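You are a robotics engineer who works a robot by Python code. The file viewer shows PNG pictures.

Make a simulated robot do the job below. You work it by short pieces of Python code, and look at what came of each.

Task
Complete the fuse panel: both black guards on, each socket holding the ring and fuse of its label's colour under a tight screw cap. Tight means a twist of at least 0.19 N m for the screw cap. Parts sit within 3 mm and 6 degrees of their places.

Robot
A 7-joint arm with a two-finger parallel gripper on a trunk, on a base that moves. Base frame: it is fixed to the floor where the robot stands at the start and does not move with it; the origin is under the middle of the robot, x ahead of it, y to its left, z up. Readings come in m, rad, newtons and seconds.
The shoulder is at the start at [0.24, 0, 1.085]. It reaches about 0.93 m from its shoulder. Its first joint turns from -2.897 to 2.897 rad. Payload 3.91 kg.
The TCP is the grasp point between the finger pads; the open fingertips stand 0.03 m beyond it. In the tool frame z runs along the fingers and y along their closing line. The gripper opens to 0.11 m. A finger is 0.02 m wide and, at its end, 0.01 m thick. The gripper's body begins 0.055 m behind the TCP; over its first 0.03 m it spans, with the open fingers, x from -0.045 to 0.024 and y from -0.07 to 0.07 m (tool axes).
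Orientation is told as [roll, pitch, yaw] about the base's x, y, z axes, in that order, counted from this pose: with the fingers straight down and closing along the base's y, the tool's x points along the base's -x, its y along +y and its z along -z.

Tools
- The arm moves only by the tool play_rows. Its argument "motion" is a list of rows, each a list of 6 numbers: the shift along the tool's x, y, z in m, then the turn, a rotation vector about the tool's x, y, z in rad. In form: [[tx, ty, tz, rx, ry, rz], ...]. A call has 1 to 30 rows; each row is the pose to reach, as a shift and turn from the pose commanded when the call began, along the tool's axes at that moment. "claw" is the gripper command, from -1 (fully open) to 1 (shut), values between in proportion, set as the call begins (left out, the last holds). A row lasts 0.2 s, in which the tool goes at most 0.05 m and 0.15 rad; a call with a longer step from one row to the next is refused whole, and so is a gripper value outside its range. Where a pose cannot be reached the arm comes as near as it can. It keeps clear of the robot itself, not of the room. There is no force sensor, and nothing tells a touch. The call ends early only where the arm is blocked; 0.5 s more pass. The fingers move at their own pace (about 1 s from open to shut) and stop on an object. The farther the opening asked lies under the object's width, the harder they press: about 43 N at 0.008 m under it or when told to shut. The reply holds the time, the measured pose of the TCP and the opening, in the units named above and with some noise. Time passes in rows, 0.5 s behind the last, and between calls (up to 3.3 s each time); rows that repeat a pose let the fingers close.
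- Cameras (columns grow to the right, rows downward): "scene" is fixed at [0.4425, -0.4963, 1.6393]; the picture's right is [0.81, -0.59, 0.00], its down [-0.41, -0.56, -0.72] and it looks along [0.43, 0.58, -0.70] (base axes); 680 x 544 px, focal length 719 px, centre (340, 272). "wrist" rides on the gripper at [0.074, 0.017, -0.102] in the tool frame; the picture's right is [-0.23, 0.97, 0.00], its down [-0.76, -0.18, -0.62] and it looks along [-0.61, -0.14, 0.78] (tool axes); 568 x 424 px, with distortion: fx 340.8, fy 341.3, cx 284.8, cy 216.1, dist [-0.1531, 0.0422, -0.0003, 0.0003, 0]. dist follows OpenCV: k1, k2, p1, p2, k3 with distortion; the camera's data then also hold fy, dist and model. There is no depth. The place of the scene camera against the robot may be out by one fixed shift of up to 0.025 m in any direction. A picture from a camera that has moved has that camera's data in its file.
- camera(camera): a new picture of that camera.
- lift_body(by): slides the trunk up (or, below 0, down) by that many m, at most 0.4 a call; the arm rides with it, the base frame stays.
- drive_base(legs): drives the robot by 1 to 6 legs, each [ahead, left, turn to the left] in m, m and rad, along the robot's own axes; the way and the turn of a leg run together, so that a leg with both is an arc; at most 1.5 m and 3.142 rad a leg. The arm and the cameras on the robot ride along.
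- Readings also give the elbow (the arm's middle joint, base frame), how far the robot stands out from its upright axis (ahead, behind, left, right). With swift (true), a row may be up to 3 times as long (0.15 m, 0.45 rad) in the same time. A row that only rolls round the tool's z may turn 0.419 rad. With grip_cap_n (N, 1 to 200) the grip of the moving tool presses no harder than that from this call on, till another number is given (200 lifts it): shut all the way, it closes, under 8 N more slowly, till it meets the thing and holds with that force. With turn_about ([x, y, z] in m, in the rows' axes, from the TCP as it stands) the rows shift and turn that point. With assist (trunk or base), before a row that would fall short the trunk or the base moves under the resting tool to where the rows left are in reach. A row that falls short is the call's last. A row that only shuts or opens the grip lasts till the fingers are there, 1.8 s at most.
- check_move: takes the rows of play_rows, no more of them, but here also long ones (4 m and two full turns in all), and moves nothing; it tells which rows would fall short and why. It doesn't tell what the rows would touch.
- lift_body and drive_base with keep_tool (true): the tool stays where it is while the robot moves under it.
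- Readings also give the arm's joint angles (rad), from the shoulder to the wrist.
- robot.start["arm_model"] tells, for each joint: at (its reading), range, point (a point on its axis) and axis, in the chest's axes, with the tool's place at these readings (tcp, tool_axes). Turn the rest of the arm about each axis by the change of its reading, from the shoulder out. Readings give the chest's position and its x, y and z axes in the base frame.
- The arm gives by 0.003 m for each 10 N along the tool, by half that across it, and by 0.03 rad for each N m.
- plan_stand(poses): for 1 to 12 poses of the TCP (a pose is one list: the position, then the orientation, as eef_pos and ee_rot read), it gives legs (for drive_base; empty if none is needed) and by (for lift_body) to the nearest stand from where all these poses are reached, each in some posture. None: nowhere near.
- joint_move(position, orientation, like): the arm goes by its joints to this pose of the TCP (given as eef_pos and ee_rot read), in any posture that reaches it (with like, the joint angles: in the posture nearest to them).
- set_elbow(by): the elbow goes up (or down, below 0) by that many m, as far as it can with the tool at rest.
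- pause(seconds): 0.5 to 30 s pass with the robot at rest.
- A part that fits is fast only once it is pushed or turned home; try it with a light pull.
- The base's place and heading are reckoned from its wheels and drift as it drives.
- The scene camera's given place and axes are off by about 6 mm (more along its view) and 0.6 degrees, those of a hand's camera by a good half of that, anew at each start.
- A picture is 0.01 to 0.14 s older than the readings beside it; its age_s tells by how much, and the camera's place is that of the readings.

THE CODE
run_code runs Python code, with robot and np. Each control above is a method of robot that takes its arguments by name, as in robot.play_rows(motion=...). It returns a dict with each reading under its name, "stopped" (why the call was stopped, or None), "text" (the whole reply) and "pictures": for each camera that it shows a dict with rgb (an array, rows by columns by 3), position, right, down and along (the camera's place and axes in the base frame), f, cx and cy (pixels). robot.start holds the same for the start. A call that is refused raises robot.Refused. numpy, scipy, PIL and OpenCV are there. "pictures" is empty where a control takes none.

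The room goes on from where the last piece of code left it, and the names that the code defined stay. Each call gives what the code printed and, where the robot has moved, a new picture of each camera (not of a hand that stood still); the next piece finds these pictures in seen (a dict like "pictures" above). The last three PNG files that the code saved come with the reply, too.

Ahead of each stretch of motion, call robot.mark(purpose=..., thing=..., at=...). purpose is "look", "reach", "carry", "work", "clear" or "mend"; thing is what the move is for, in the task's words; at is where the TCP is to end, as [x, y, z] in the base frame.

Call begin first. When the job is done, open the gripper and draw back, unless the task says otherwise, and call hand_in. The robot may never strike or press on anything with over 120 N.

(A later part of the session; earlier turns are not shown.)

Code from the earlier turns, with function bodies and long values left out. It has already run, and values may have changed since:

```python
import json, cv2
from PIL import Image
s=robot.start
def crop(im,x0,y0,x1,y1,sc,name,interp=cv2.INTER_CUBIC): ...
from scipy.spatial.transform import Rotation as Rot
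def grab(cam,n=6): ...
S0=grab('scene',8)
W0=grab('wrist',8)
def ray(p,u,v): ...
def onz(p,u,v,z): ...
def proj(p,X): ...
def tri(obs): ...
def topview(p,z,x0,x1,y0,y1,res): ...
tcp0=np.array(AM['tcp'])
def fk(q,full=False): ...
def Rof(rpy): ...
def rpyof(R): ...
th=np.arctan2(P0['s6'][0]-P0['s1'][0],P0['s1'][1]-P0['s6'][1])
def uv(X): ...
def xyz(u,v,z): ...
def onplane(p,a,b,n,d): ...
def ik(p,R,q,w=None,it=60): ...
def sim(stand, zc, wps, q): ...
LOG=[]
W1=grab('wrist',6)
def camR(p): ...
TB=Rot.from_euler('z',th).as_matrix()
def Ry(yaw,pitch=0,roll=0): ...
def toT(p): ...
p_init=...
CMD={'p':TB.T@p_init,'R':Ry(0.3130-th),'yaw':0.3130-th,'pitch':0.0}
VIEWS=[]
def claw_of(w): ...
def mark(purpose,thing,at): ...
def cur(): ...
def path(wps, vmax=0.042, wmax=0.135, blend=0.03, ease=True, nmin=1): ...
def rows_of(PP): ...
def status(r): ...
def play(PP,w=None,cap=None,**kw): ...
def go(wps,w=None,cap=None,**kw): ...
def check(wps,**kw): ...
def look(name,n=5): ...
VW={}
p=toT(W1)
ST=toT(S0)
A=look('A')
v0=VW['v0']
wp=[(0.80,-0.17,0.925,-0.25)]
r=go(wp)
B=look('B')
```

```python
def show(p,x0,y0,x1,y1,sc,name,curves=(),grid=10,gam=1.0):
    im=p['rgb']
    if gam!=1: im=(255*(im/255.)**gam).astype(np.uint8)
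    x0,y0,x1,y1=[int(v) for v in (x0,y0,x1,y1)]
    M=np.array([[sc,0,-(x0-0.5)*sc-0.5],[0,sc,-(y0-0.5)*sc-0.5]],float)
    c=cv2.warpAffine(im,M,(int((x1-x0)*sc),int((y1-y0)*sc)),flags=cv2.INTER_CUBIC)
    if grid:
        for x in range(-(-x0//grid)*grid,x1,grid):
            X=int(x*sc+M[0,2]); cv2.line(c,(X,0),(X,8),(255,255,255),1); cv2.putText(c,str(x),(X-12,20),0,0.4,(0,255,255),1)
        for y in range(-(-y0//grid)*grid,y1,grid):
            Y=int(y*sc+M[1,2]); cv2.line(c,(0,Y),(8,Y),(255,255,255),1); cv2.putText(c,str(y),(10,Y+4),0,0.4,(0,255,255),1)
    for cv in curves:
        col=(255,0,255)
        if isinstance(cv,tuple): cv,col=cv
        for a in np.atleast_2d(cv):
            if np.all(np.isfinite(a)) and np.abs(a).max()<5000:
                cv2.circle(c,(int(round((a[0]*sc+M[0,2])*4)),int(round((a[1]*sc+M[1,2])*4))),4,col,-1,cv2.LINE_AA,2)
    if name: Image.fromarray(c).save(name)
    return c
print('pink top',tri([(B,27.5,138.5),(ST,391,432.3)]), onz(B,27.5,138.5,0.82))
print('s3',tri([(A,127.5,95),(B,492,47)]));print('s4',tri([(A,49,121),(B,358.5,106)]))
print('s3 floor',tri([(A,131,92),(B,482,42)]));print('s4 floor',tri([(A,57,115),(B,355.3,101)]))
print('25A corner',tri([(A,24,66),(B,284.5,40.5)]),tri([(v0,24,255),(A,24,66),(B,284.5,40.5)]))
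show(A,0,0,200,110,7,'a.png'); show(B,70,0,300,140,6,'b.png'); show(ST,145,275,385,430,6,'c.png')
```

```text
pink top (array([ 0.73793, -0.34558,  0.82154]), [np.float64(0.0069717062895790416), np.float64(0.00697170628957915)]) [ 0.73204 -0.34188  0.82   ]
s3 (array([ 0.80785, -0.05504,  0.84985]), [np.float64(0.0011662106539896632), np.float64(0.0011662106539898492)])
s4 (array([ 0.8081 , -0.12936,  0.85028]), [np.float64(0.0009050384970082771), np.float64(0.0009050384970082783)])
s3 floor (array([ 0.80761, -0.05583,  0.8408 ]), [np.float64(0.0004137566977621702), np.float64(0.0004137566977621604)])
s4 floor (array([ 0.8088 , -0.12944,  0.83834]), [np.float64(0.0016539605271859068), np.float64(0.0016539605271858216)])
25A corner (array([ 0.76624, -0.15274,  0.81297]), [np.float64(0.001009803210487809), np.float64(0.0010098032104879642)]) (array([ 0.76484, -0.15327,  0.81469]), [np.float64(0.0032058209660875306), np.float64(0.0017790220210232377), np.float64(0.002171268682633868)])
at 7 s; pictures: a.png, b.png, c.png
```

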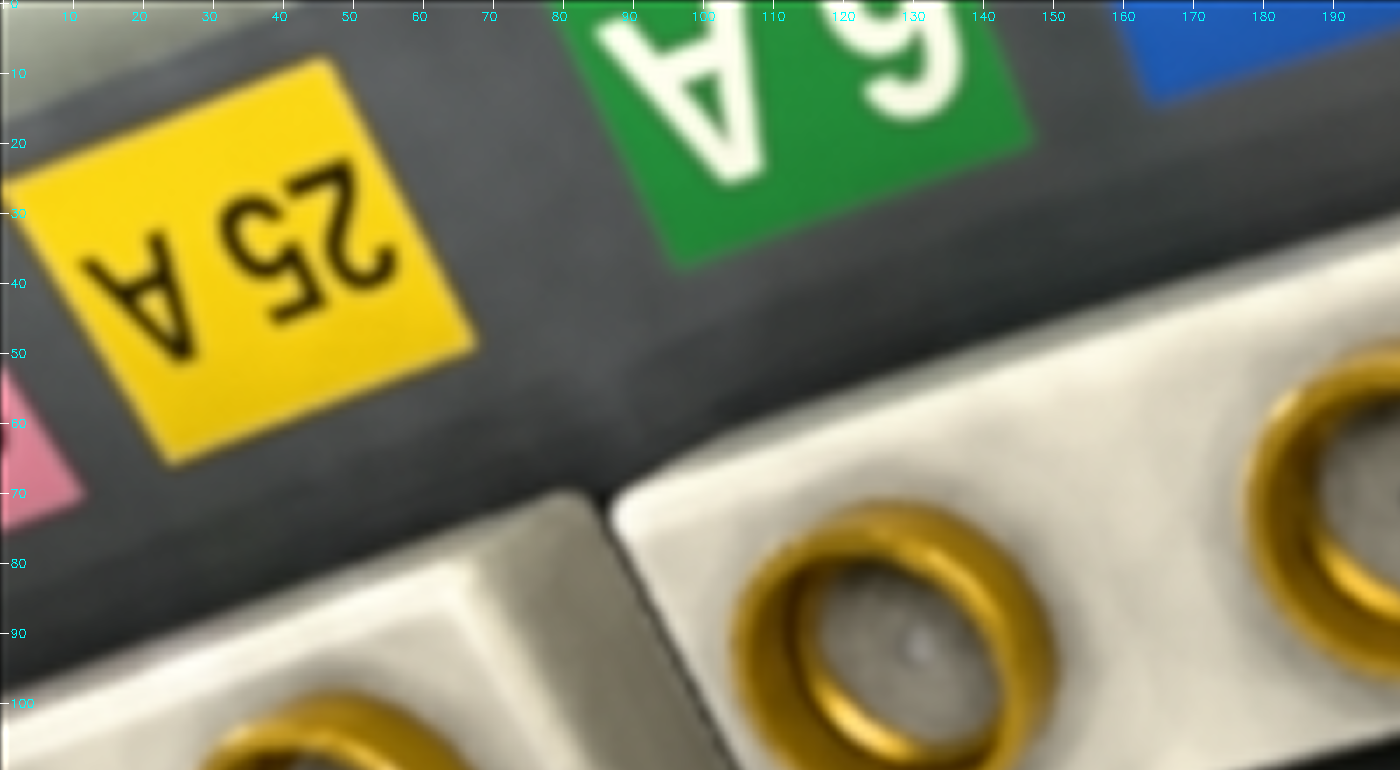

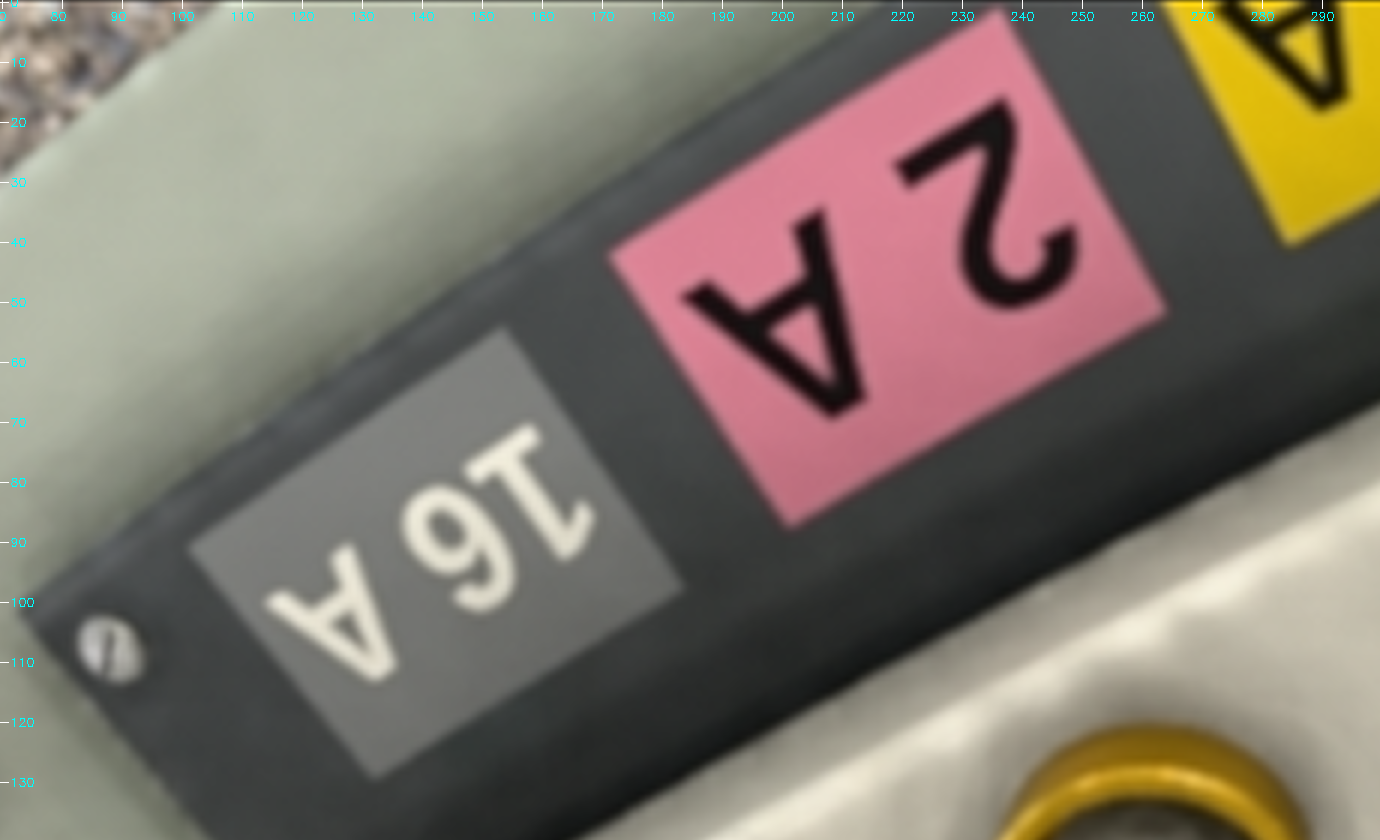

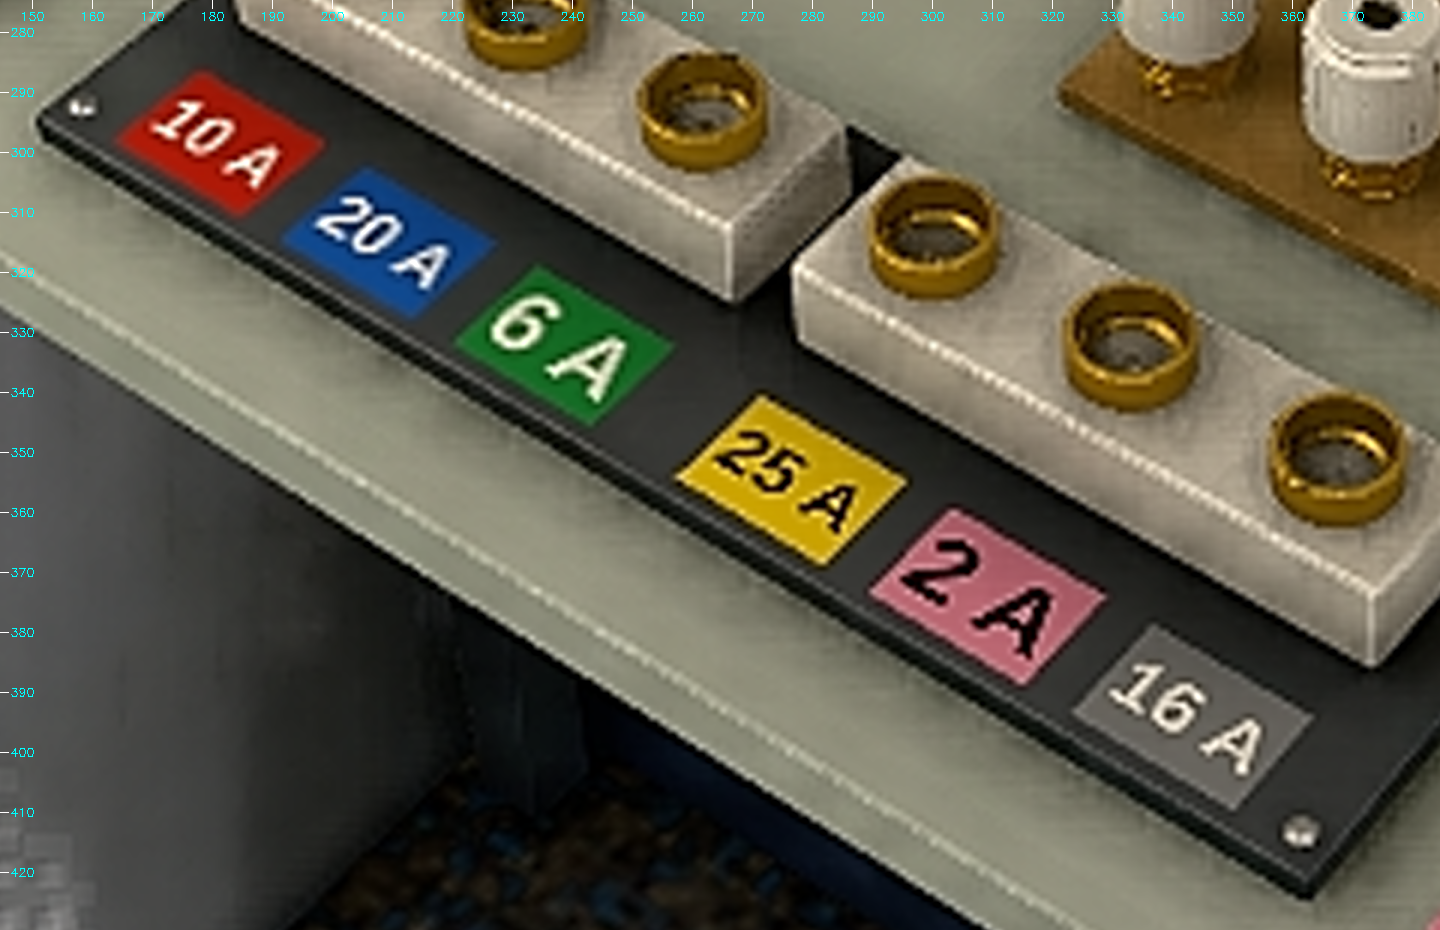

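```python
from scipy.optimize import least_squares
from scipy.ndimage import map_coordinates, gaussian_filter, binary_dilation
# nominal hand-eye from all views
HE_R=Rot.from_matrix([v['eeR'].T@camR(v) for v in VIEWS]+[Rof(s['ee_rot']).T@camR(W0)]).mean().as_matrix(); HE_t=np.array([.074,.017,-.102])
print(HE_R.T)
for v in VIEWS:
    R=camR(v)@HE_R.T; t=v['position']-R@HE_t
    print(v['name'],((t-v['cmd'][:3])*1e3).round(1),((v['eef']-v['cmd'][:3])*1e3).round(1),Rot.from_matrix(R@Ry(*v['cmd'][3:]).T).as_rotvec().round(4),Rot.from_matrix(v['eeR']@Ry(*v['cmd'][3:]).T).as_rotvec().round(4))
PAR={};PRI={}
def par(n,v,sg): PAR[n]=float(v);PRI[n]=(float(v),sg)
def rv(x): return cv2.Rodrigues(np.array(x,float))[0]
def g6(P,n): return np.array([P[n+'.%d'%i] for i in range(6)])
for i in range(6): par('he.%d'%i,0,0.003 if i<3 else 0.006); par('S.%d'%i,0,0.025 if i<3 else 0.012)
def addview(v,sp=0.0006,sr=0.001):
    R2=camR(v)@HE_R.T; t2=v['position']-R2@HE_t
    v['R0']=Rot.from_matrix([R2,v['eeR']]).mean().as_matrix()
    v['t0']=0.6*v['cmd'][:3]+0.2*t2+0.2*v['eef']
    for i in range(6): par(v['name']+'.%d'%i,0,sp if i<3 else sr)
def toolpose(P,v):
    d=g6(P,v['name']); return v['t0']+d[:3],rv(d[3:])@v['R0']
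def cam(P,v):
    if v.get('scene'):
        d=g6(P,'S'); t=ST['position']+d[:3]; R=rv(d[3:])@STR
    else:
        t,R=toolpose(P,v); h=g6(P,'he'); t=t+R@(HE_t+h[:3]); R=R@rv(h[3:])@HE_R
    c={k:v[k] for k in ('f','fy','cx','cy','dist','rgb') if k in v}
    c.update(position=t,right=R[:,0],down=R[:,1],along=R[:,2],v=v); return c
STR=camR(ST); ST['scene']=True; ST['name']='S'; VW['S']=ST
for v in VIEWS: addview(v)
for n,v_,sg in [('pu',.808,.01),('pv',-.0925,.01),('pa',0,.02),('gap',.0745,.005),('pitch',.0608,.005),('zb',.8385,.01),('hc',.013,.005),('Ro',.0165,.003),('Ri',.014,.003),('zp',.811,.01),('lu',-.060,.01),('lw',.023,.005),('lh',.018,.005),('zt',.803,.01),('rr',.010,.003),('rh',.02,.005)]: par(n,v_,sg)
PAR['S.0']=-0.019;PAR['S.1']=0.002
def pan(P,du,dv,z):
    c,s_=np.cos(P['pa']),np.sin(P['pa']); du,dv,z=np.broadcast_arrays(du,dv,z)
    return np.stack([P['pu']+c*du-s_*dv,P['pv']+s_*du+c*dv,z],-1)
def sv(P,i): # i=1..6
    return (P['gap']/2+(3-i)*P['pitch']) if i<=3 else -(P['gap']/2+(i-4)*P['pitch'])
def sock(P,i): return pan(P,0.,sv(P,i),P['zb'])
def arc(c,r,a,R=None):
    X=np.stack([r*np.cos(a),r*np.sin(a),0*a],-1)
    return c+(X if R is None else X@R.T)
def cyl(C,c,r,h,part,R=None,n=20,m=0.12):
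    # counter-clockwise seen from above; c = bottom centre
    R_=np.eye(3) if R is None else R
    d=R_.T@(C['position']-c); ph=np.arctan2(d[1],d[0]); al=np.arccos(min(1,r/np.hypot(d[0],d[1])))
    top=c+R_[:,2]*h
    if part=='near0': return arc(c,r,np.linspace(ph-al+m,ph+al-m,n),R)
    if part=='near1': return arc(top,r,np.linspace(ph-al+m,ph+al-m,n),R)
    if part=='far1': return arc(top,r,np.linspace(ph+al+m,ph+2*np.pi-al-m,n),R)
    if part=='far0': return arc(c,r,np.linspace(ph+al+m,ph+2*np.pi-al-m,n),R)
    if part=='all1': return arc(top,r,np.linspace(0,2*np.pi,n,endpoint=False),R)
    t=np.linspace(.12,.88,max(4,n//3))[:,None]
    if part=='sa': return arc(c,r,np.array([ph+al]),R)+t*R_[:,2]*h
    if part=='sb': return arc(c,r,np.array([ph-al]),R)+t[::-1]*R_[:,2]*h
def chan(v,k):
    cache=v.setdefault('_ch',{})
    if k not in cache:
        im=v['rgb'].astype(float); R_,G_,B_=im[...,0],im[...,1],im[...,2]
        cache[k]={'lum':lambda:im.mean(-1),'dark':lambda:-im.mean(-1),'nB':lambda:-B_,'B':lambda:B_,'R':lambda:R_,'G':lambda:G_,'yel':lambda:(R_+G_)/2-B_,'nyel':lambda:B_-(R_+G_)/2,'red':lambda:R_-G_,'grn':lambda:G_-R_,'blu':lambda:B_-R_,'nG':lambda:-G_,'nR':lambda:-R_}[k]()
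    return cache[k]
def occl(v):
    if '_m' not in v:
        im=v['rgb'].astype(float); m=np.zeros(im.shape[:2],np.uint8)
        if not v.get('scene'):
            cv2.fillPoly(m,[np.array([(0,424),(30,370),(60,292),(150,290),(300,268),(480,238),(568,218),(568,424)])],1)
            t,R=toolpose(PAR,v); C=cam(PAR,v); w=v['w']/2
            for sg in (-1,1):
                for (z0,z1,tk,hw) in ((0.0305,0.008,0.0105,0.0105),(0.012,-0.055,0.0145,0.0105)):
                    X=np.array([[a*hw,sg*(w+b),z] for a in(-1,1) for b in(0,tk) for z in np.linspace(z0,z1,4)])
                    cv2.fillConvexPoly(m,cv2.convexHull(proj(C,t+X@R.T).round().astype(np.int32)),1)
            m=cv2.dilate(m,np.ones((7,7),np.uint8))
        m[:3]=1;m[-3:]=1;m[:,:3]=1;m[:,-3:]=1
        v['_m']=m
    return v['_m']
def measure(v,fn,ch,rng=4,thr=6,sg=0.3,tag=''):
    C=cam(PAR,v); X=fn(PAR,C)
    if ((X-C['position'])@C['along']).min()<0.03: return None
    xy=(X-C['position']); 
    if (np.hypot(xy@C['right'],xy@C['down'])/(xy@C['along'])).min()>1.3: return None
    x=proj(C,X); tg=np.gradient(x,axis=0); tg/=np.linalg.norm(tg,axis=1)[:,None]+1e-12
    nr=np.stack([-tg[:,1],tg[:,0]],-1)   # outward for ccw-from-above curves
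    ss=np.arange(-rng-1,rng+1.01,0.25); I=chan(v,ch); M=occl(v); H,W=M.shape
    ok=[];ms=[]
    for i in range(len(x)):
        if not(0<=x[i,0]<W-1 and 0<=x[i,1]<H-1) or M[int(x[i,1]+.5),int(x[i,0]+.5)]: continue
        pr=np.mean([map_coordinates(I,((x[i]+o*tg[i])[None]+ss[:,None]*nr[i])[:,::-1].T,order=1,mode='nearest') for o in(-1,0,1)],0)
        g=-gaussian_filter(pr,2.5,order=1,mode='nearest')*4
        k=4+np.argmax(g[4:-4])
        if g[k]<thr or k in(4,len(g)-5): continue
        dk=0.5*(g[k-1]-g[k+1])/(g[k-1]-2*g[k]+g[k+1]-1e-12)
        ok.append(i);ms.append(x[i]+(ss[k]+dk*.25)*nr[i])
    if len(ok)<2: return None
    return dict(v=v,fn=fn,ok=np.array(ok),m=np.array(ms),n=nr[ok],sg=sg,tag=tag)
def ptobs(v,fn,pts,sg=0.7,tag=''):
    pts=np.atleast_2d(np.array(pts,float)); k=len(pts)
    return dict(v=v,fn=fn,ok=np.repeat(np.arange(k),2),m=np.repeat(pts,2,0),n=np.tile(np.eye(2),(k,1)),sg=sg,tag=tag)
class Rec(dict):
    def __getitem__(self,k): self.used.add(k); return dict.__getitem__(self,k)
def res1(P,o,C=None):
    C=C or cam(P,o['v']); return ((proj(C,np.atleast_2d(o['fn'](P,C))[o['ok']])-o['m'])*o['n']).sum(1)
def solve(obs,free=None,it=6,verbose=False,cov=()):
    obs=[o for o in obs if o]
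    for o in obs:
        if 'dep' not in o:
            P=Rec(PAR);P.used=set();res1(P,o);o['dep']=P.used
    names=sorted(set().union(*[o['dep'] for o in obs]))
    if free is not None: names=[n for n in names if free(n)]
    ix={n:i for i,n in enumerate(names)}
    for _ in range(it):
        Hh=np.diag([1/PRI[n][1]**2 for n in names]); b=np.array([(PRI[n][0]-PAR[n])/PRI[n][1]**2 for n in names])
        cc={}
        for o in obs:
            vn=o['v']['name']
            if vn not in cc:
                P=Rec(PAR);P.used=set();cc[vn]={None:cam(P,o['v'])}
                for n in P.used:
                    if n in ix:
                        PAR[n]+=1e-5;cc[vn][n]=cam(PAR,o['v']);PAR[n]-=1e-5
            r0=res1(PAR,o,cc[vn][None]); dn=[n for n in o['dep'] if n in ix]
            if not dn: continue
            J=[]
            for n in dn:
                PAR[n]+=1e-5;J.append((res1(PAR,o,cc[vn].get(n,cc[vn][None]))-r0)/1e-5);PAR[n]-=1e-5
            J=np.array(J).T; w=1/(1+(r0/(2*o['sg']*(3 if _<2 else 1)))**2)/o['sg']**2*o.get('wt',min(1,4/len(r0)))
            ii=[ix[n] for n in dn]; Hh[np.ix_(ii,ii)]+=J.T@(J*w[:,None]); b[ii]-=J.T@(w*r0)
        d=np.linalg.solve(Hh,b)
        for n in names: PAR[n]+=d[ix[n]]
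    Cv=np.linalg.inv(Hh); SD.update({n:np.sqrt(Cv[ix[n],ix[n]]) for n in names})
    if verbose:
        by={}
        for o in obs: by.setdefault((o['v']['name'],o['tag']),[]).extend(res1(PAR,o))
        print('; '.join('%s/%s n%d m%.2f s%.2f'%(k[0],k[1],len(x),np.median(x),np.std(x)) for k,x in by.items()))
SD={}
def pr(*ns): print(', '.join('%s=%.2f±%.2f'%(n,PAR[n]*1e3,SD.get(n,0)*1e3) for n in ns))
LCH={1:'R',2:'B',3:'G',4:'lum',5:'lum',6:'lum'}
def panel_obs(v,rng=4,socks=range(1,7),labels=range(1,7)):
    o=[]; t=np.linspace(-.85,.85,10)
    for i in labels:
        for k in range(4):
            def f(P,C,i=i,k=k):
                a,b=[(t,-1+0*t),(1+0*t,t),(-t,1+0*t),(-1+0*t,-t)][k]
                return pan(P,P['lu']+a*P['lh'],sv(P,i)+b*P['lw'],P['zp'])
            o.append(measure(v,f,LCH[i],rng,4,tag='lab'))
    for i in socks:
        for part in('near0','far1'):
            o.append(measure(v,lambda P,C,i=i,part=part:cyl(C,sock(P,i),P['Ro'],P['hc'],part),'yel',rng,8,sg=0.4,tag=part))
    return [x for x in o if x]
def draw(v,obs,box,sc,name,**k):
    C=cam(PAR,v); cs=[]
    for o in obs:
        if o and o['v'] is v: cs+=[(proj(C,np.atleast_2d(o['fn'](PAR,C))),(255,0,255)),(o['m'],(0,255,0))]
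    return show(v,*box,sc,name,cs,**k)
for rng in (6,3,2):
    OB=sum([panel_obs(v,rng) for v in (v0,A,B,ST)],[])
    solve(OB,verbose=True)
pr('pu','pv','pa','gap','pitch','zb','hc','Ro','zp','lu','lw','lh'); pr(*['he.%d'%i for i in range(6)]); pr(*['S.%d'%i for i in range(6)])
for v in VIEWS: print(v['name'],(g6(PAR,v['name'])*1e3).round(2))
draw(A,OB,(0,0,330,160),4,'a.png');draw(B,OB,(80,0,560,230),3,'b.png');draw(ST,OB,(150,240,400,430),5,'c.png')
```

```text
[[-0.22681  0.97394  0.00065]
 [-0.76182 -0.17699 -0.62314]
 [-0.60679 -0.14183  0.78211]]
v0 [-0.1  0.1  1.5] [ 0.6  0.3 -0.2] [0.0003 0.0008 0.0001] [ 0.001  0.    -0.   ]
A [-0.4  0.5  1.6] [ 0.1  1.1 -0.4] [-0.     -0.0008  0.0015] [0.001  0.     0.0009]
B [0.6 0.6 0.6] [ 0.4  1.4 -1.3] [0.001  0.0042 0.0017] [0.001  0.0039 0.0029]
v0/lab n123 m-0.22 s1.37; v0/near0 n53 m0.56 s0.28; v0/far1 n47 m0.73 s0.35; A/lab n74 m-0.02 s1.14; A/near0 n94 m0.20 s0.59; A/far1 n82 m0.08 s0.22; B/lab n72 m0.01 s1.18; B/near0 n78 m-0.24 s1.01; B/far1 n66 m-0.10 s0.15; S/lab n229 m0.07 s1.79; S/near0 n120 m-0.02 s0.25; S/far1 n92 m-0.27 s1.60
v0/lab n115 m-0.27 s0.83; v0/near0 n48 m0.58 s0.29; v0/far1 n47 m0.55 s0.26; A/lab n78 m-0.06 s0.11; A/near0 n93 m0.21 s0.58; A/far1 n82 m0.06 s0.20; B/lab n97 m0.07 s0.10; B/near0 n76 m-0.29 s1.07; B/far1 n66 m-0.12 s0.12; S/lab n231 m0.04 s0.56; S/near0 n120 m0.02 s0.25; S/far1 n119 m-0.27 s0.38
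v0/lab n117 m-0.26 s0.53; v0/near0 n48 m0.55 s0.28; v0/far1 n47 m0.58 s0.25; A/lab n78 m-0.06 s0.11; A/near0 n93 m0.21 s0.52; A/far1 n82 m0.06 s0.21; B/lab n97 m0.08 s0.10; B/near0 n75 m-0.29 s0.72; B/far1 n66 m-0.12 s0.12; S/lab n228 m0.04 s0.17; S/near0 n120 m0.02 s0.25; S/far1 n119 m-0.28 s0.38
pu=808.56±2.60, pv=-93.72±2.49, pa=8.56±2.06, gap=74.21±0.21, pitch=60.24±0.16, zb=840.68±2.82, hc=10.27±0.29, Ro=15.86±0.08, zp=809.46±2.82, lu=-58.40±0.21, lw=23.32±0.07, lh=16.26±0.05
he.0=-0.51±2.50, he.1=-1.53±2.40, he.2=-0.08±2.75, he.3=-2.42±1.27, he.4=2.01±2.90, he.5=-4.93±1.96
S.0=-0.97±4.42, S.1=-0.21±3.68, S.2=-11.36±4.85, S.3=3.14±2.74, S.4=3.68±4.44, S.5=10.63±2.69
v0 [ 0.07  0.01  0.05 -0.67  0.11 -0.03]
A [ 0.2   0.05 -0.06  0.31 -0.33  1.21]
B [-0.27 -0.05  0.02  0.49  0.17 -1.03]
at 7 s; pictures: a.png, b.png, c.png
```

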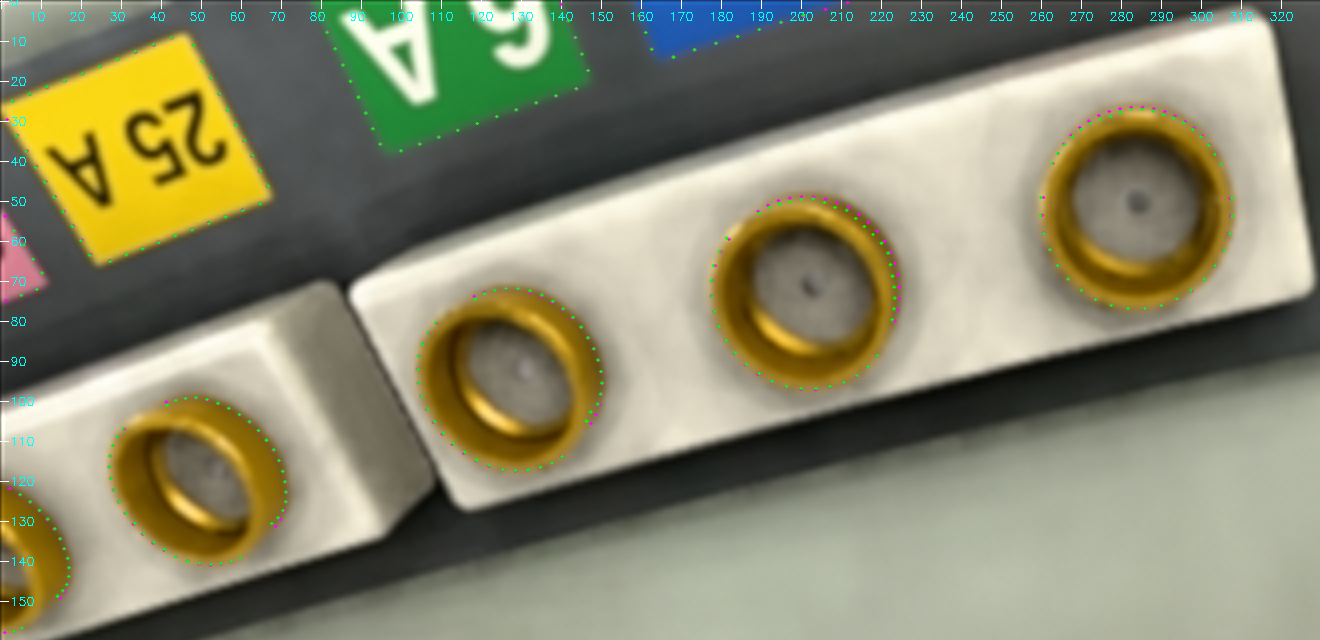

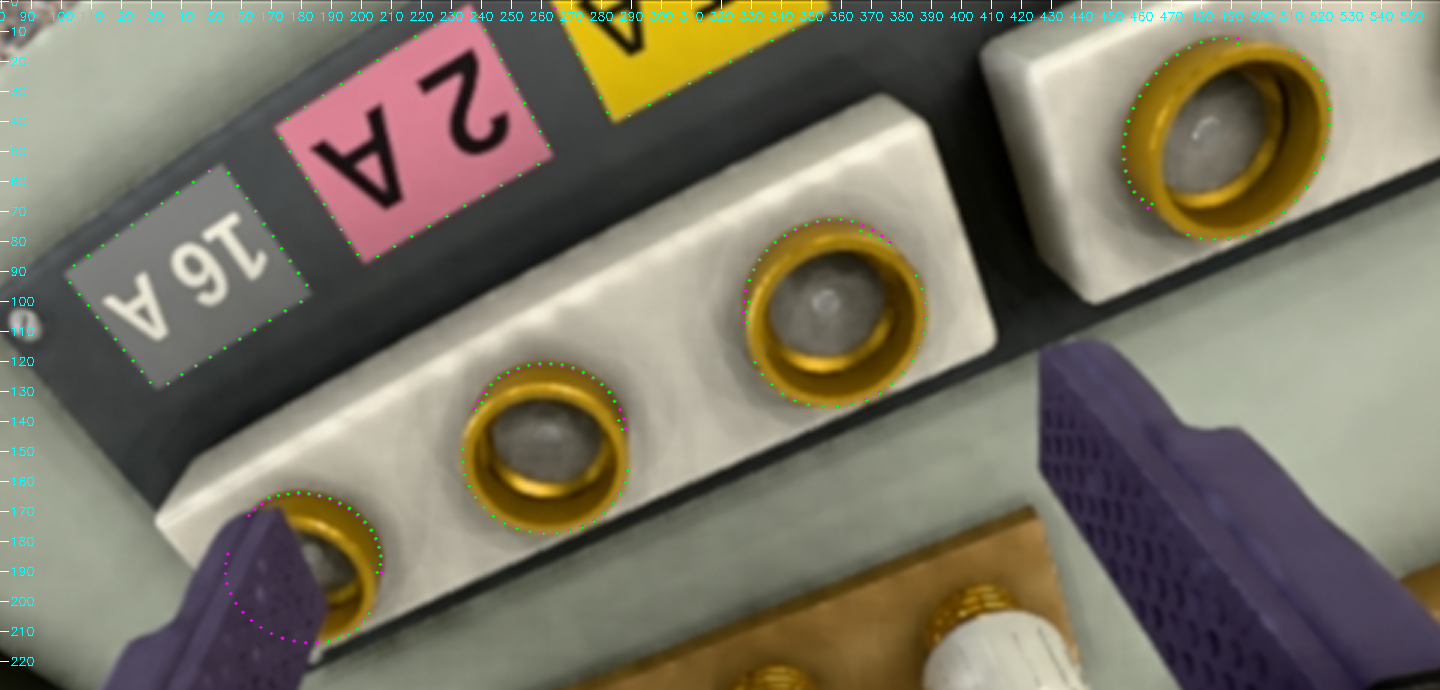

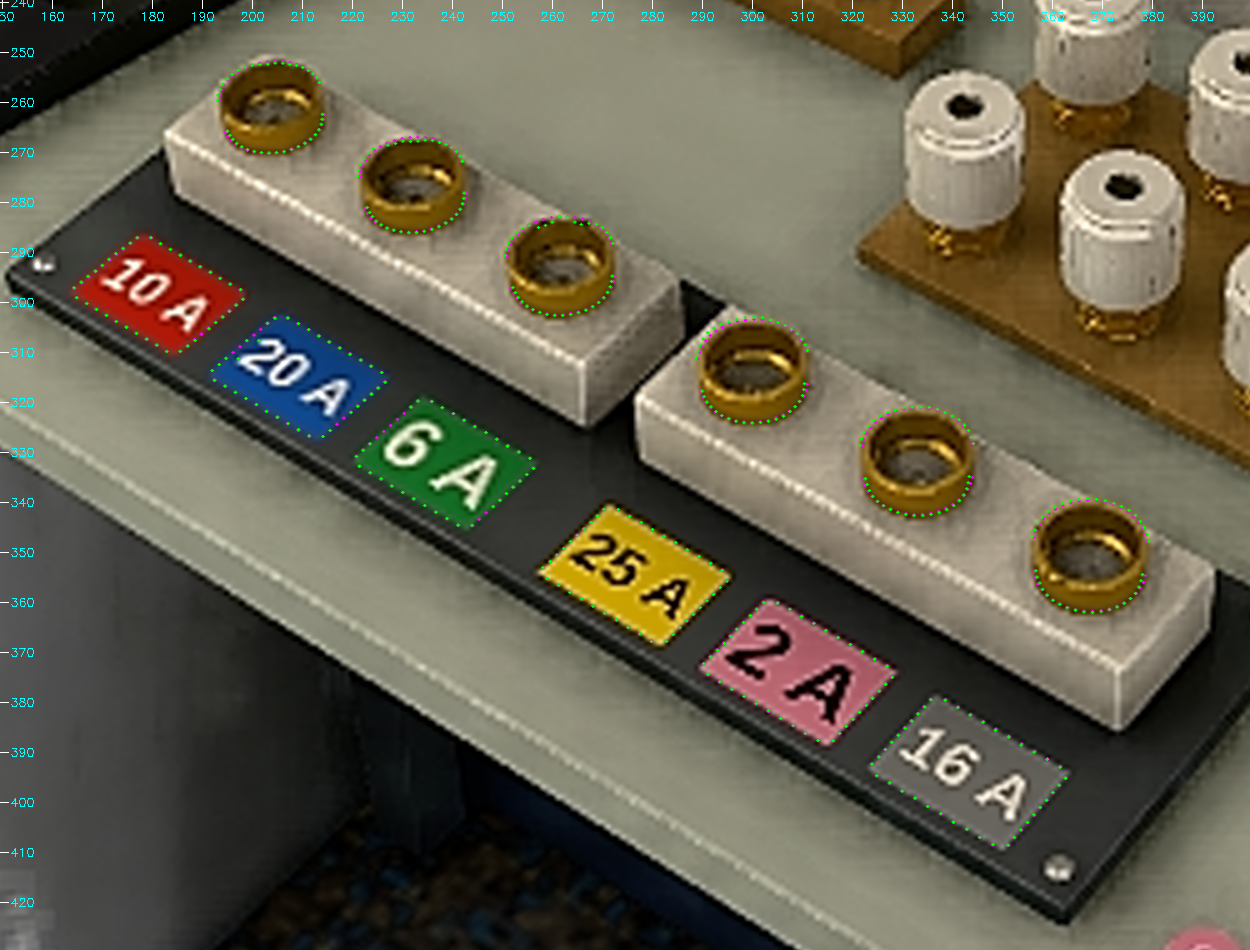

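```python
def tool2w(P,v,X):
    t,R=toolpose(P,v); return t+np.atleast_2d(X)@R.T
C=cam(PAR,A); cs=[]
for sg in(-1,1):
    for a in(-1,1):
        cs.append(proj(C,tool2w(PAR,A,[[a*.01,sg*.055,z] for z in np.linspace(.03,-.02,26)])))
    cs.append(proj(C,tool2w(PAR,A,[[a*.01,sg*.055,.03] for a in np.linspace(-1,1,11)])))
    cs.append(proj(C,tool2w(PAR,A,[[.01,sg*(.055+a),.03] for a in np.linspace(0,.01,6)])))
a=show(A,90,150,220,300,5.5,None,cs);b=show(A,410,100,540,250,5.5,None,cs)
Image.fromarray(np.hstack([a,b])).save('a.png')
RINGS={'green':((76,249.5),'grn'),'yellow':((157.5,197),'yel'),'blue':((489,312),'blu'),'grey':((569.5,351),'dark'),'pink':((391,436.5),'red'),'red':((460,481.5),'red')}
CS=cam(PAR,ST)
PAR['zt']=0.801
for k,(px,ch) in RINGS.items():
    X=onz(CS,*px,0.811); par('r_'+k+'.u',X[0],.01);par('r_'+k+'.v',X[1],.01)
def ringc(P,k): return np.array([P['r_'+k+'.u'],P['r_'+k+'.v'],P['zt']])
def ring_obs(v,k,rng=3):
    return [o for o in [measure(v,lambda P,C,part=part:cyl(C,ringc(P,k),P['rr'],P['rh'],part),RINGS[k][1],rng,4,sg=0.4,tag='r'+k) for part in('near0','far1','sa','sb')] if o]
for rng in(6,3,2):
    OR=sum([ring_obs(ST,k,rng) for k in RINGS],[])+ring_obs(A,'yellow',rng)+ring_obs(B,'pink',rng)+ring_obs(v0,'green',rng)+ring_obs(A,'blue',rng)
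    solve(OB+OR,verbose=rng==2)
pr('zt','rr','rh','zp','zb');[pr('r_'+k+'.u','r_'+k+'.v') for k in RINGS]
ims=[draw(B,OR,(5,105,65,165),7,None),draw(A,OR,(508,80,568,140),7,None),draw(v0,OR,(220,158,280,218),7,None)]
ims2=[draw(ST,OR,(px[0]-15,px[1]-15,px[0]+15,px[1]+15),14,None) for px,ch in RINGS.values()]
Image.fromarray(np.vstack([np.hstack(ims),np.hstack(ims2[:3]),np.hstack(ims2[3:])])).save('b.png')
```

```text
v0/lab n117 m-0.27 s0.53; v0/near0 n48 m0.58 s0.27; v0/far1 n47 m0.54 s0.23; A/lab n78 m-0.05 s0.10; A/near0 n93 m0.21 s0.54; A/far1 n82 m0.06 s0.21; B/lab n97 m0.08 s0.11; B/near0 n75 m-0.30 s0.72; B/far1 n66 m-0.11 s0.12; S/lab n228 m0.03 s0.17; S/near0 n120 m0.04 s0.24; S/far1 n119 m-0.30 s0.40; S/rgreen n52 m0.23 s0.14; S/ryellow n52 m-0.19 s0.16; S/rblue n52 m0.03 s0.12; S/rgrey n48 m0.16 s0.98; S/rpink n52 m-0.16 s0.09; S/rred n52 m-0.04 s0.08; A/ryellow n52 m0.00 s0.13; B/rpink n52 m-0.35 s0.15; v0/rgreen n52 m0.51 s0.15; A/rblue n52 m0.30 s0.22
zt=800.83±2.70, rr=10.10±0.05, rh=19.77±0.26, zp=810.05±2.70, zb=841.31±2.69
r_green.u=722.84±2.18, r_green.v=287.66±2.16
r_yellow.u=905.27±2.35, r_yellow.v=283.75±2.34
r_blue.u=1008.20±2.41, r_blue.v=-340.31±2.35
r_grey.u=1008.10±2.52, r_grey.v=-472.16±2.43
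r_pink.u=731.53±2.12, r_pink.v=-341.87±2.11
r_red.u=728.30±2.17, r_red.v=-448.09±2.17
at 7 s; pictures: a.png, b.png
```

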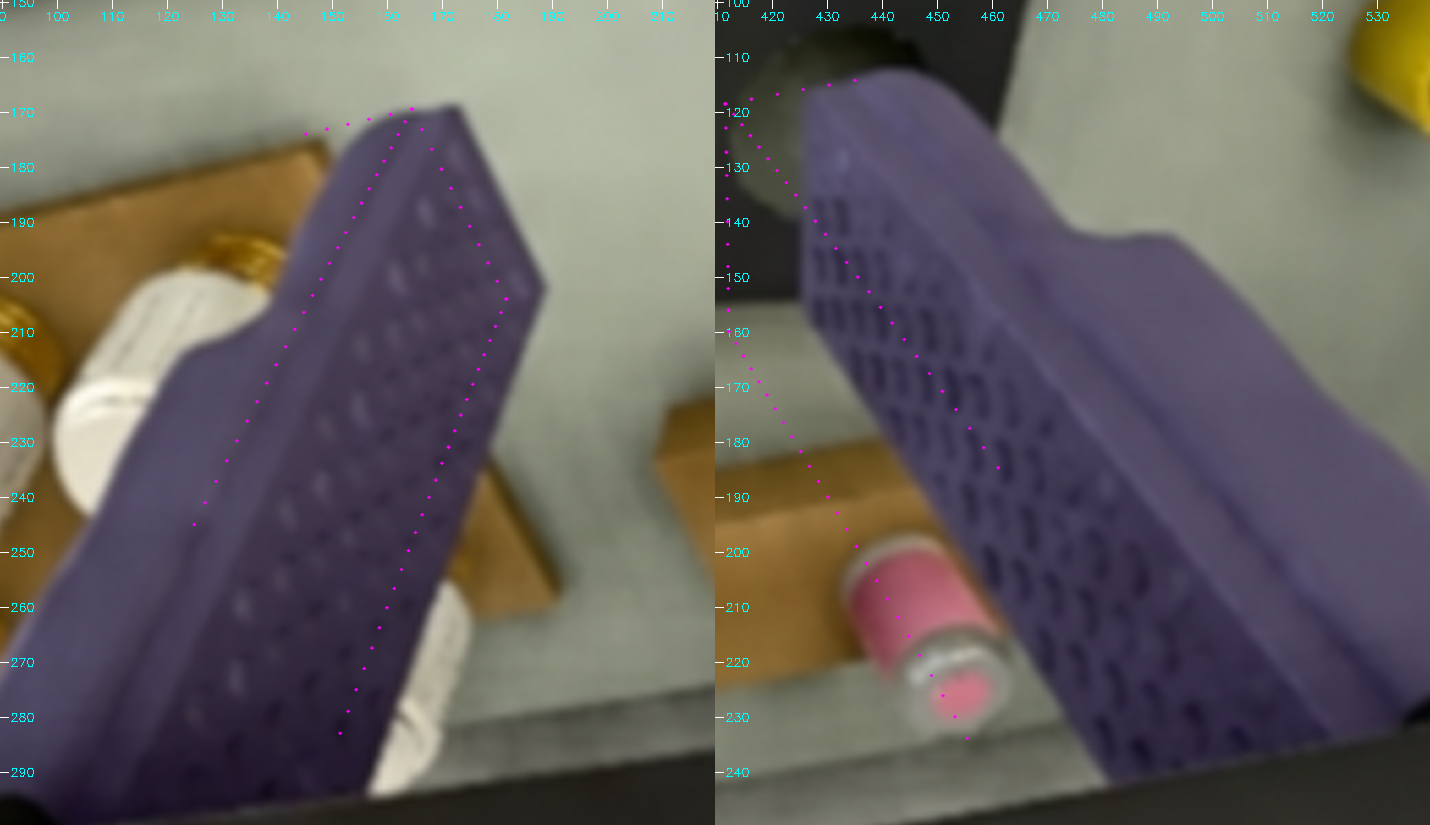

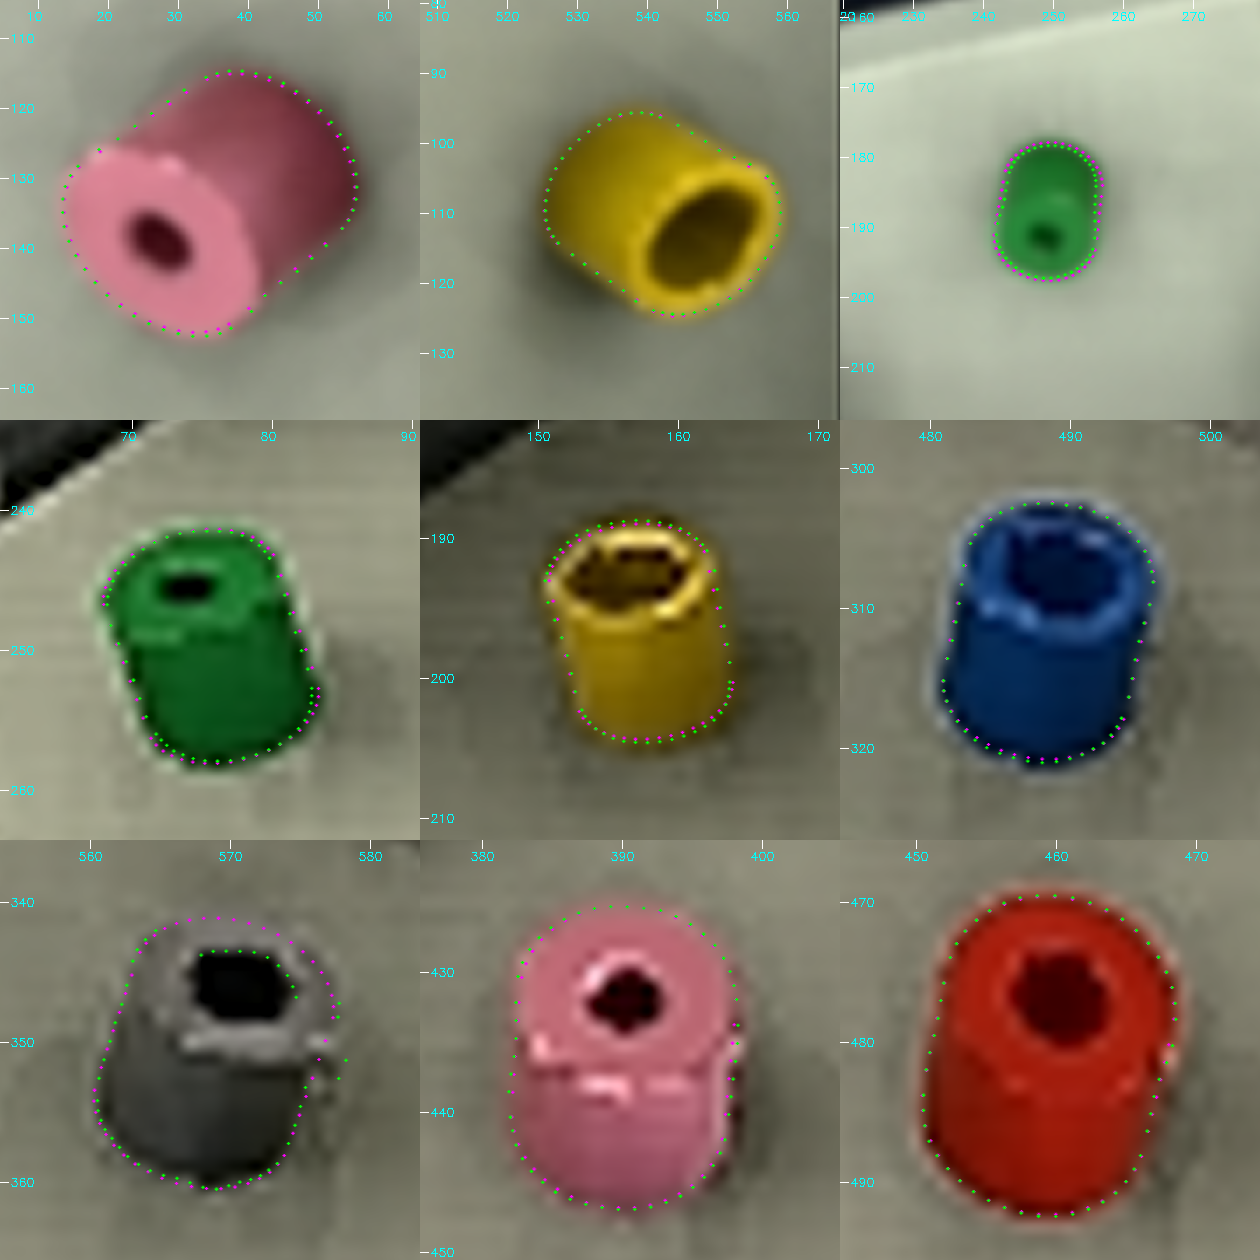

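```python
_chan=chan
def chan(v,k):
    if k=='pur':
        c=v.setdefault('_ch',{})
        if k not in c: im=v['rgb'].astype(float); c[k]=im[...,2]-im[...,1]
        return c[k]
    return _chan(v,k)
par('fhw',.010,.001);par('ftz',.030,.0005);par('fw0',0,.0005)
def fpts(P,v,sg,part):
    w=v['w']/2+P['fw0']; t=np.linspace(-.8,.8,10)
    if part=='tip': X=np.array([[a*P['fhw'],sg*w,P['ftz']] for a in t])
    elif part=='far': X=np.array([[-P['fhw'],sg*w,z] for z in np.linspace(-.015,.027,14)])
    elif part=='c': return tool2w(P,v,[[P['fhw'],sg*w,P['ftz']],[-P['fhw'],sg*w,P['ftz']]])
    return tool2w(P,v,X if sg<0 else X[::-1])
def finger_obs(v,rng=3,ch='pur',thr=3):
    m=occl(v); v['_m']=np.zeros_like(m)
    o=[measure(v,lambda P,C,sg=sg,part=part:fpts(P,v,sg,part),ch,rng,thr,sg=.3,tag='f%d%s'%(sg,part)) for sg in(-1,1) for part in('tip','far')]
    v['_m']=m; return [x for x in o if x]
OF0=[ptobs(A,lambda P,C:fpts(P,A,-1,'c'),[(173,168.2),(189,202)],0.5,'fc'),ptobs(A,lambda P,C:fpts(P,A,1,'c'),[(425.5,116),(425,156)],0.5,'fc')]
solve(OB+OR+OF0,verbose=False)
def panel_obs(v,rng=4,socks=range(1,7),labels=range(1,7)):
    o=[]; t=np.linspace(-.85,.85,10)
    for i in labels:
        for k in range(4):
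            def f(P,C,i=i,k=k):
                a,b=[(t,-1+0*t),(1+0*t,t),(-t,1+0*t),(-1+0*t,-t)][k]
                return pan(P,P['lu']+a*P['lh'],sv(P,i)+b*P['lw'],P['zp'])
            o.append(measure(v,f,LCH[i],rng,4,tag='lab'))
    for i in socks:
        for part in('near0','far1'):
            o.append(measure(v,lambda P,C,i=i,part=part:cyl(C,sock(P,i),P['Ro'],P['hc'],part),'yel' if part=='far1' else 'nB',rng,8,sg=0.4,tag=part))
    return [x for x in o if x]
for v in VIEWS: v.pop('_m',None)
for rng in(3,2):
    OB=sum([panel_obs(v,rng) for v in (v0,A,B,ST)],[])
    OF=finger_obs(A,rng)+finger_obs(B,rng)
    solve(OB+OR+OF+OF0,verbose=rng==2)
def report():
    pr('pu','pv','pa','gap','pitch','zb','hc','Ro','zp','zt','rr','rh','fhw','ftz','fw0'); pr(*['he.%d'%i for i in range(6)]); pr(*['S.%d'%i for i in range(6)])
report();[pr('r_'+k+'.u','r_'+k+'.v') for k in RINGS]
for v in VIEWS: print(v['name'],(g6(PAR,v['name'])*1e3).round(2))
a=draw(A,OF+OF0,(90,150,220,300),5.5,None);b=draw(A,OF+OF0,(410,100,540,250),5.5,None)
Image.fromarray(np.hstack([a,b])).save('a.png')
# inner circles of the socket
cs=[];C=cam(PAR,B)
aa=np.linspace(0,2*np.pi,40)
for i in(3,4,5):
    c=sock(PAR,i)
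    cs+=[(proj(C,arc(c+[0,0,PAR['hc']],.0135,aa)),(255,0,255)),(proj(C,arc(c+[0,0,0],.011,aa)),(0,255,255)),(proj(C,c),(255,0,0))]
a=show(B,320,62,400,142,9,None,cs);b=show(B,448,5,528,85,9,None,cs)
Image.fromarray(np.hstack([a,b])).save('b.png')
```

```text
v0/lab n133 m-0.27 s0.53; v0/near0 n56 m0.13 s0.15; v0/far1 n54 m0.35 s0.26; A/lab n78 m-0.08 s0.07; A/near0 n87 m0.06 s0.33; A/far1 n82 m0.06 s0.10; B/lab n97 m0.11 s0.08; B/near0 n76 m-0.03 s0.27; B/far1 n65 m0.03 s0.14; S/lab n228 m0.03 s0.17; S/near0 n120 m-0.13 s0.16; S/far1 n119 m-0.34 s0.35; S/rgreen n52 m0.24 s0.14; S/ryellow n52 m-0.19 s0.16; S/rblue n52 m0.01 s0.10; S/rgrey n48 m0.16 s0.99; S/rpink n52 m-0.13 s0.09; S/rred n52 m-0.04 s0.08; A/ryellow n52 m0.00 s0.13; B/rpink n52 m-0.33 s0.14; v0/rgreen n52 m0.50 s0.13; A/rblue n52 m0.31 s0.22; A/f-1tip n10 m0.21 s0.05; A/f-1far n14 m0.15 s0.25; A/f1tip n10 m-0.28 s0.10; A/f1far n14 m-0.13 s0.24; B/f-1tip n10 m-0.26 s0.44; B/f-1far n14 m-0.05 s0.39; B/f1tip n10 m0.41 s0.12; B/f1far n14 m0.17 s0.11; A/fc n8 m0.06 s0.17
pu=808.38±0.74, pv=-98.61±0.49, pa=6.50±1.07, gap=73.87±0.15, pitch=59.95±0.11, zb=839.07±1.27, hc=10.78±0.26, Ro=16.04±0.07, zp=808.89±1.28, zt=799.50±1.29, rr=10.08±0.05, rh=19.75±0.26, fhw=9.52±0.12, ftz=29.94±0.49, fw0=0.39±0.44
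he.0=-1.27±0.61, he.1=-6.79±0.18, he.2=1.44±1.12, he.3=-3.60±0.78, he.4=0.46±1.38, he.5=-2.92±0.98
S.0=-3.28±1.86, S.1=-0.21±1.66, S.2=-16.23±2.56, S.3=1.60±1.37, S.4=0.00±1.86, S.5=7.69±1.34
r_green.u=724.92±0.79, r_green.v=282.96±0.48
r_yellow.u=906.98±0.90, r_yellow.v=278.33±0.71
r_blue.u=1008.44±1.02, r_blue.v=-344.95±0.96
r_grey.u=1008.23±1.22, r_grey.v=-476.55±1.19
r_pink.u=732.37±0.80, r_pink.v=-345.96±0.83
r_red.u=728.99±0.90, r_red.v=-451.98±1.02
v0 [ 0.17  0.27  0.45 -0.91 -0.11  0.33]
A [-0.24 -0.7  -0.28  0.46  0.28  0.53]
B [ 0.05  0.52 -0.15  0.49 -0.25 -0.55]
at 7 s; pictures: a.png, b.png
```

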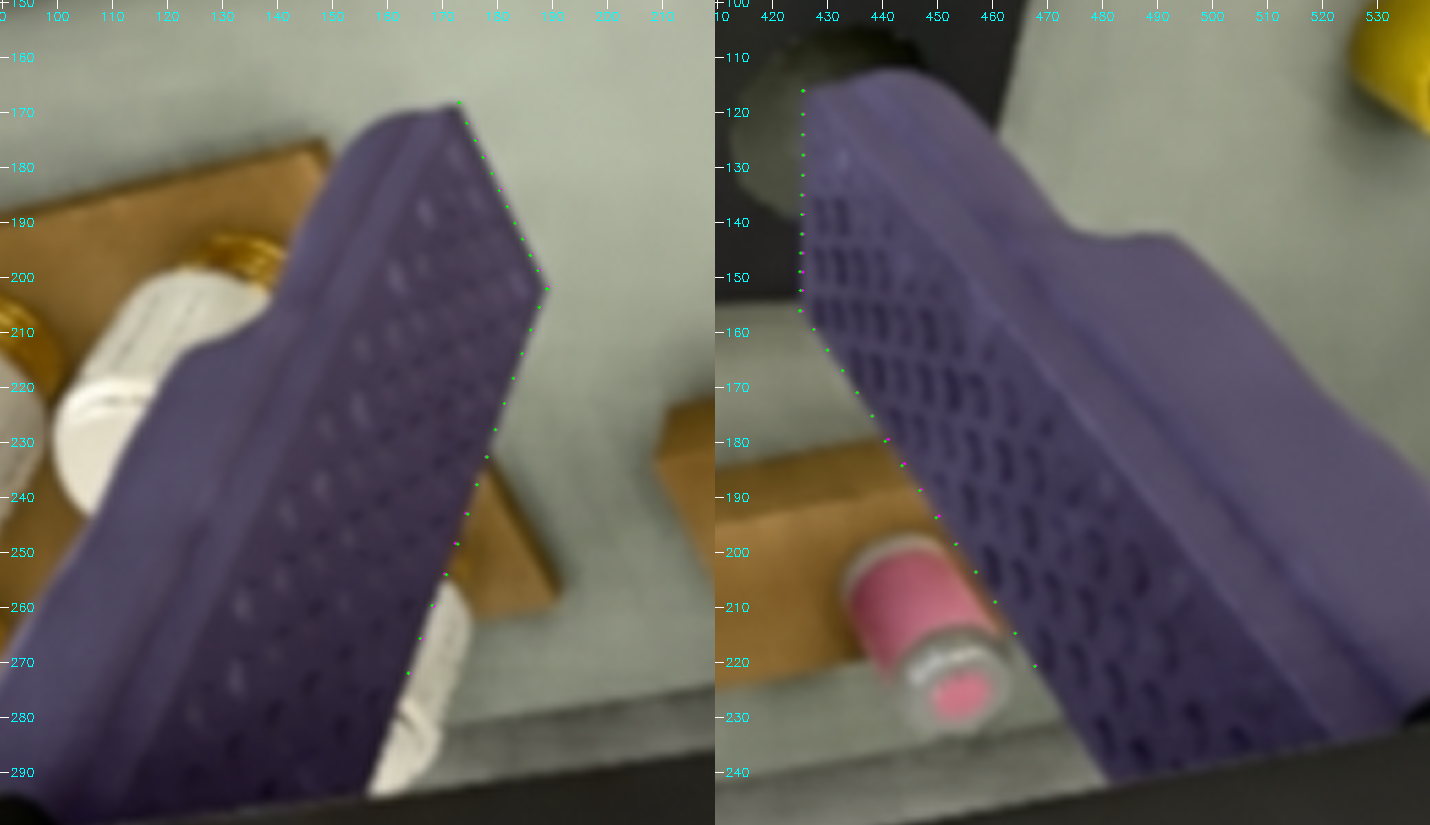

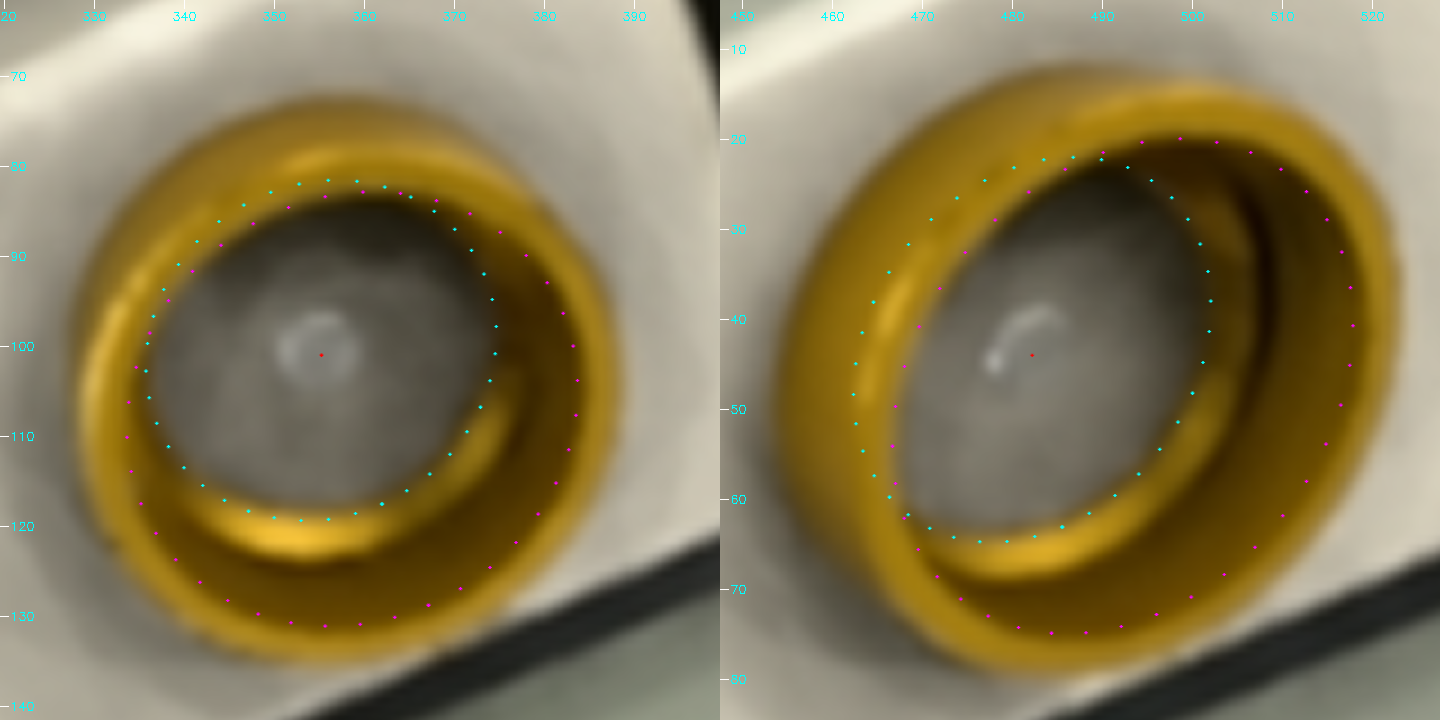

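```python
c=ringc(PAR,'pink')
wp=[(0.745,-0.325,0.908,-0.6),(c[0],c[1],0.873,-0.7)]
check(wp)
mark('reach','pink ring',(c[0],c[1],0.843))
r=go(wp,w=0.042)
Cv=look('pinkH'); addview(Cv)
o=ring_obs(Cv,'pink',6)+panel_obs(Cv,4)
draw(Cv,o,(0,0,568,300),2.5,'a.png')
```

```text
7 rows: every row is in reach
t 9.4 stop None cmd [ 0.7324 -0.346   0.873  -0.7     0.    ] d_mm [0.8 0.2 0.3] drot [0.    0.004 0.004] w 0.0418
   q [1.943, 1.504, -1.555, 2.274, -1.609, 1.628, -2.114] elb [ 0.378 -0.431  1.059] chest z 1.0831
at 9 s; pictures: scene, wrist, a.png
```

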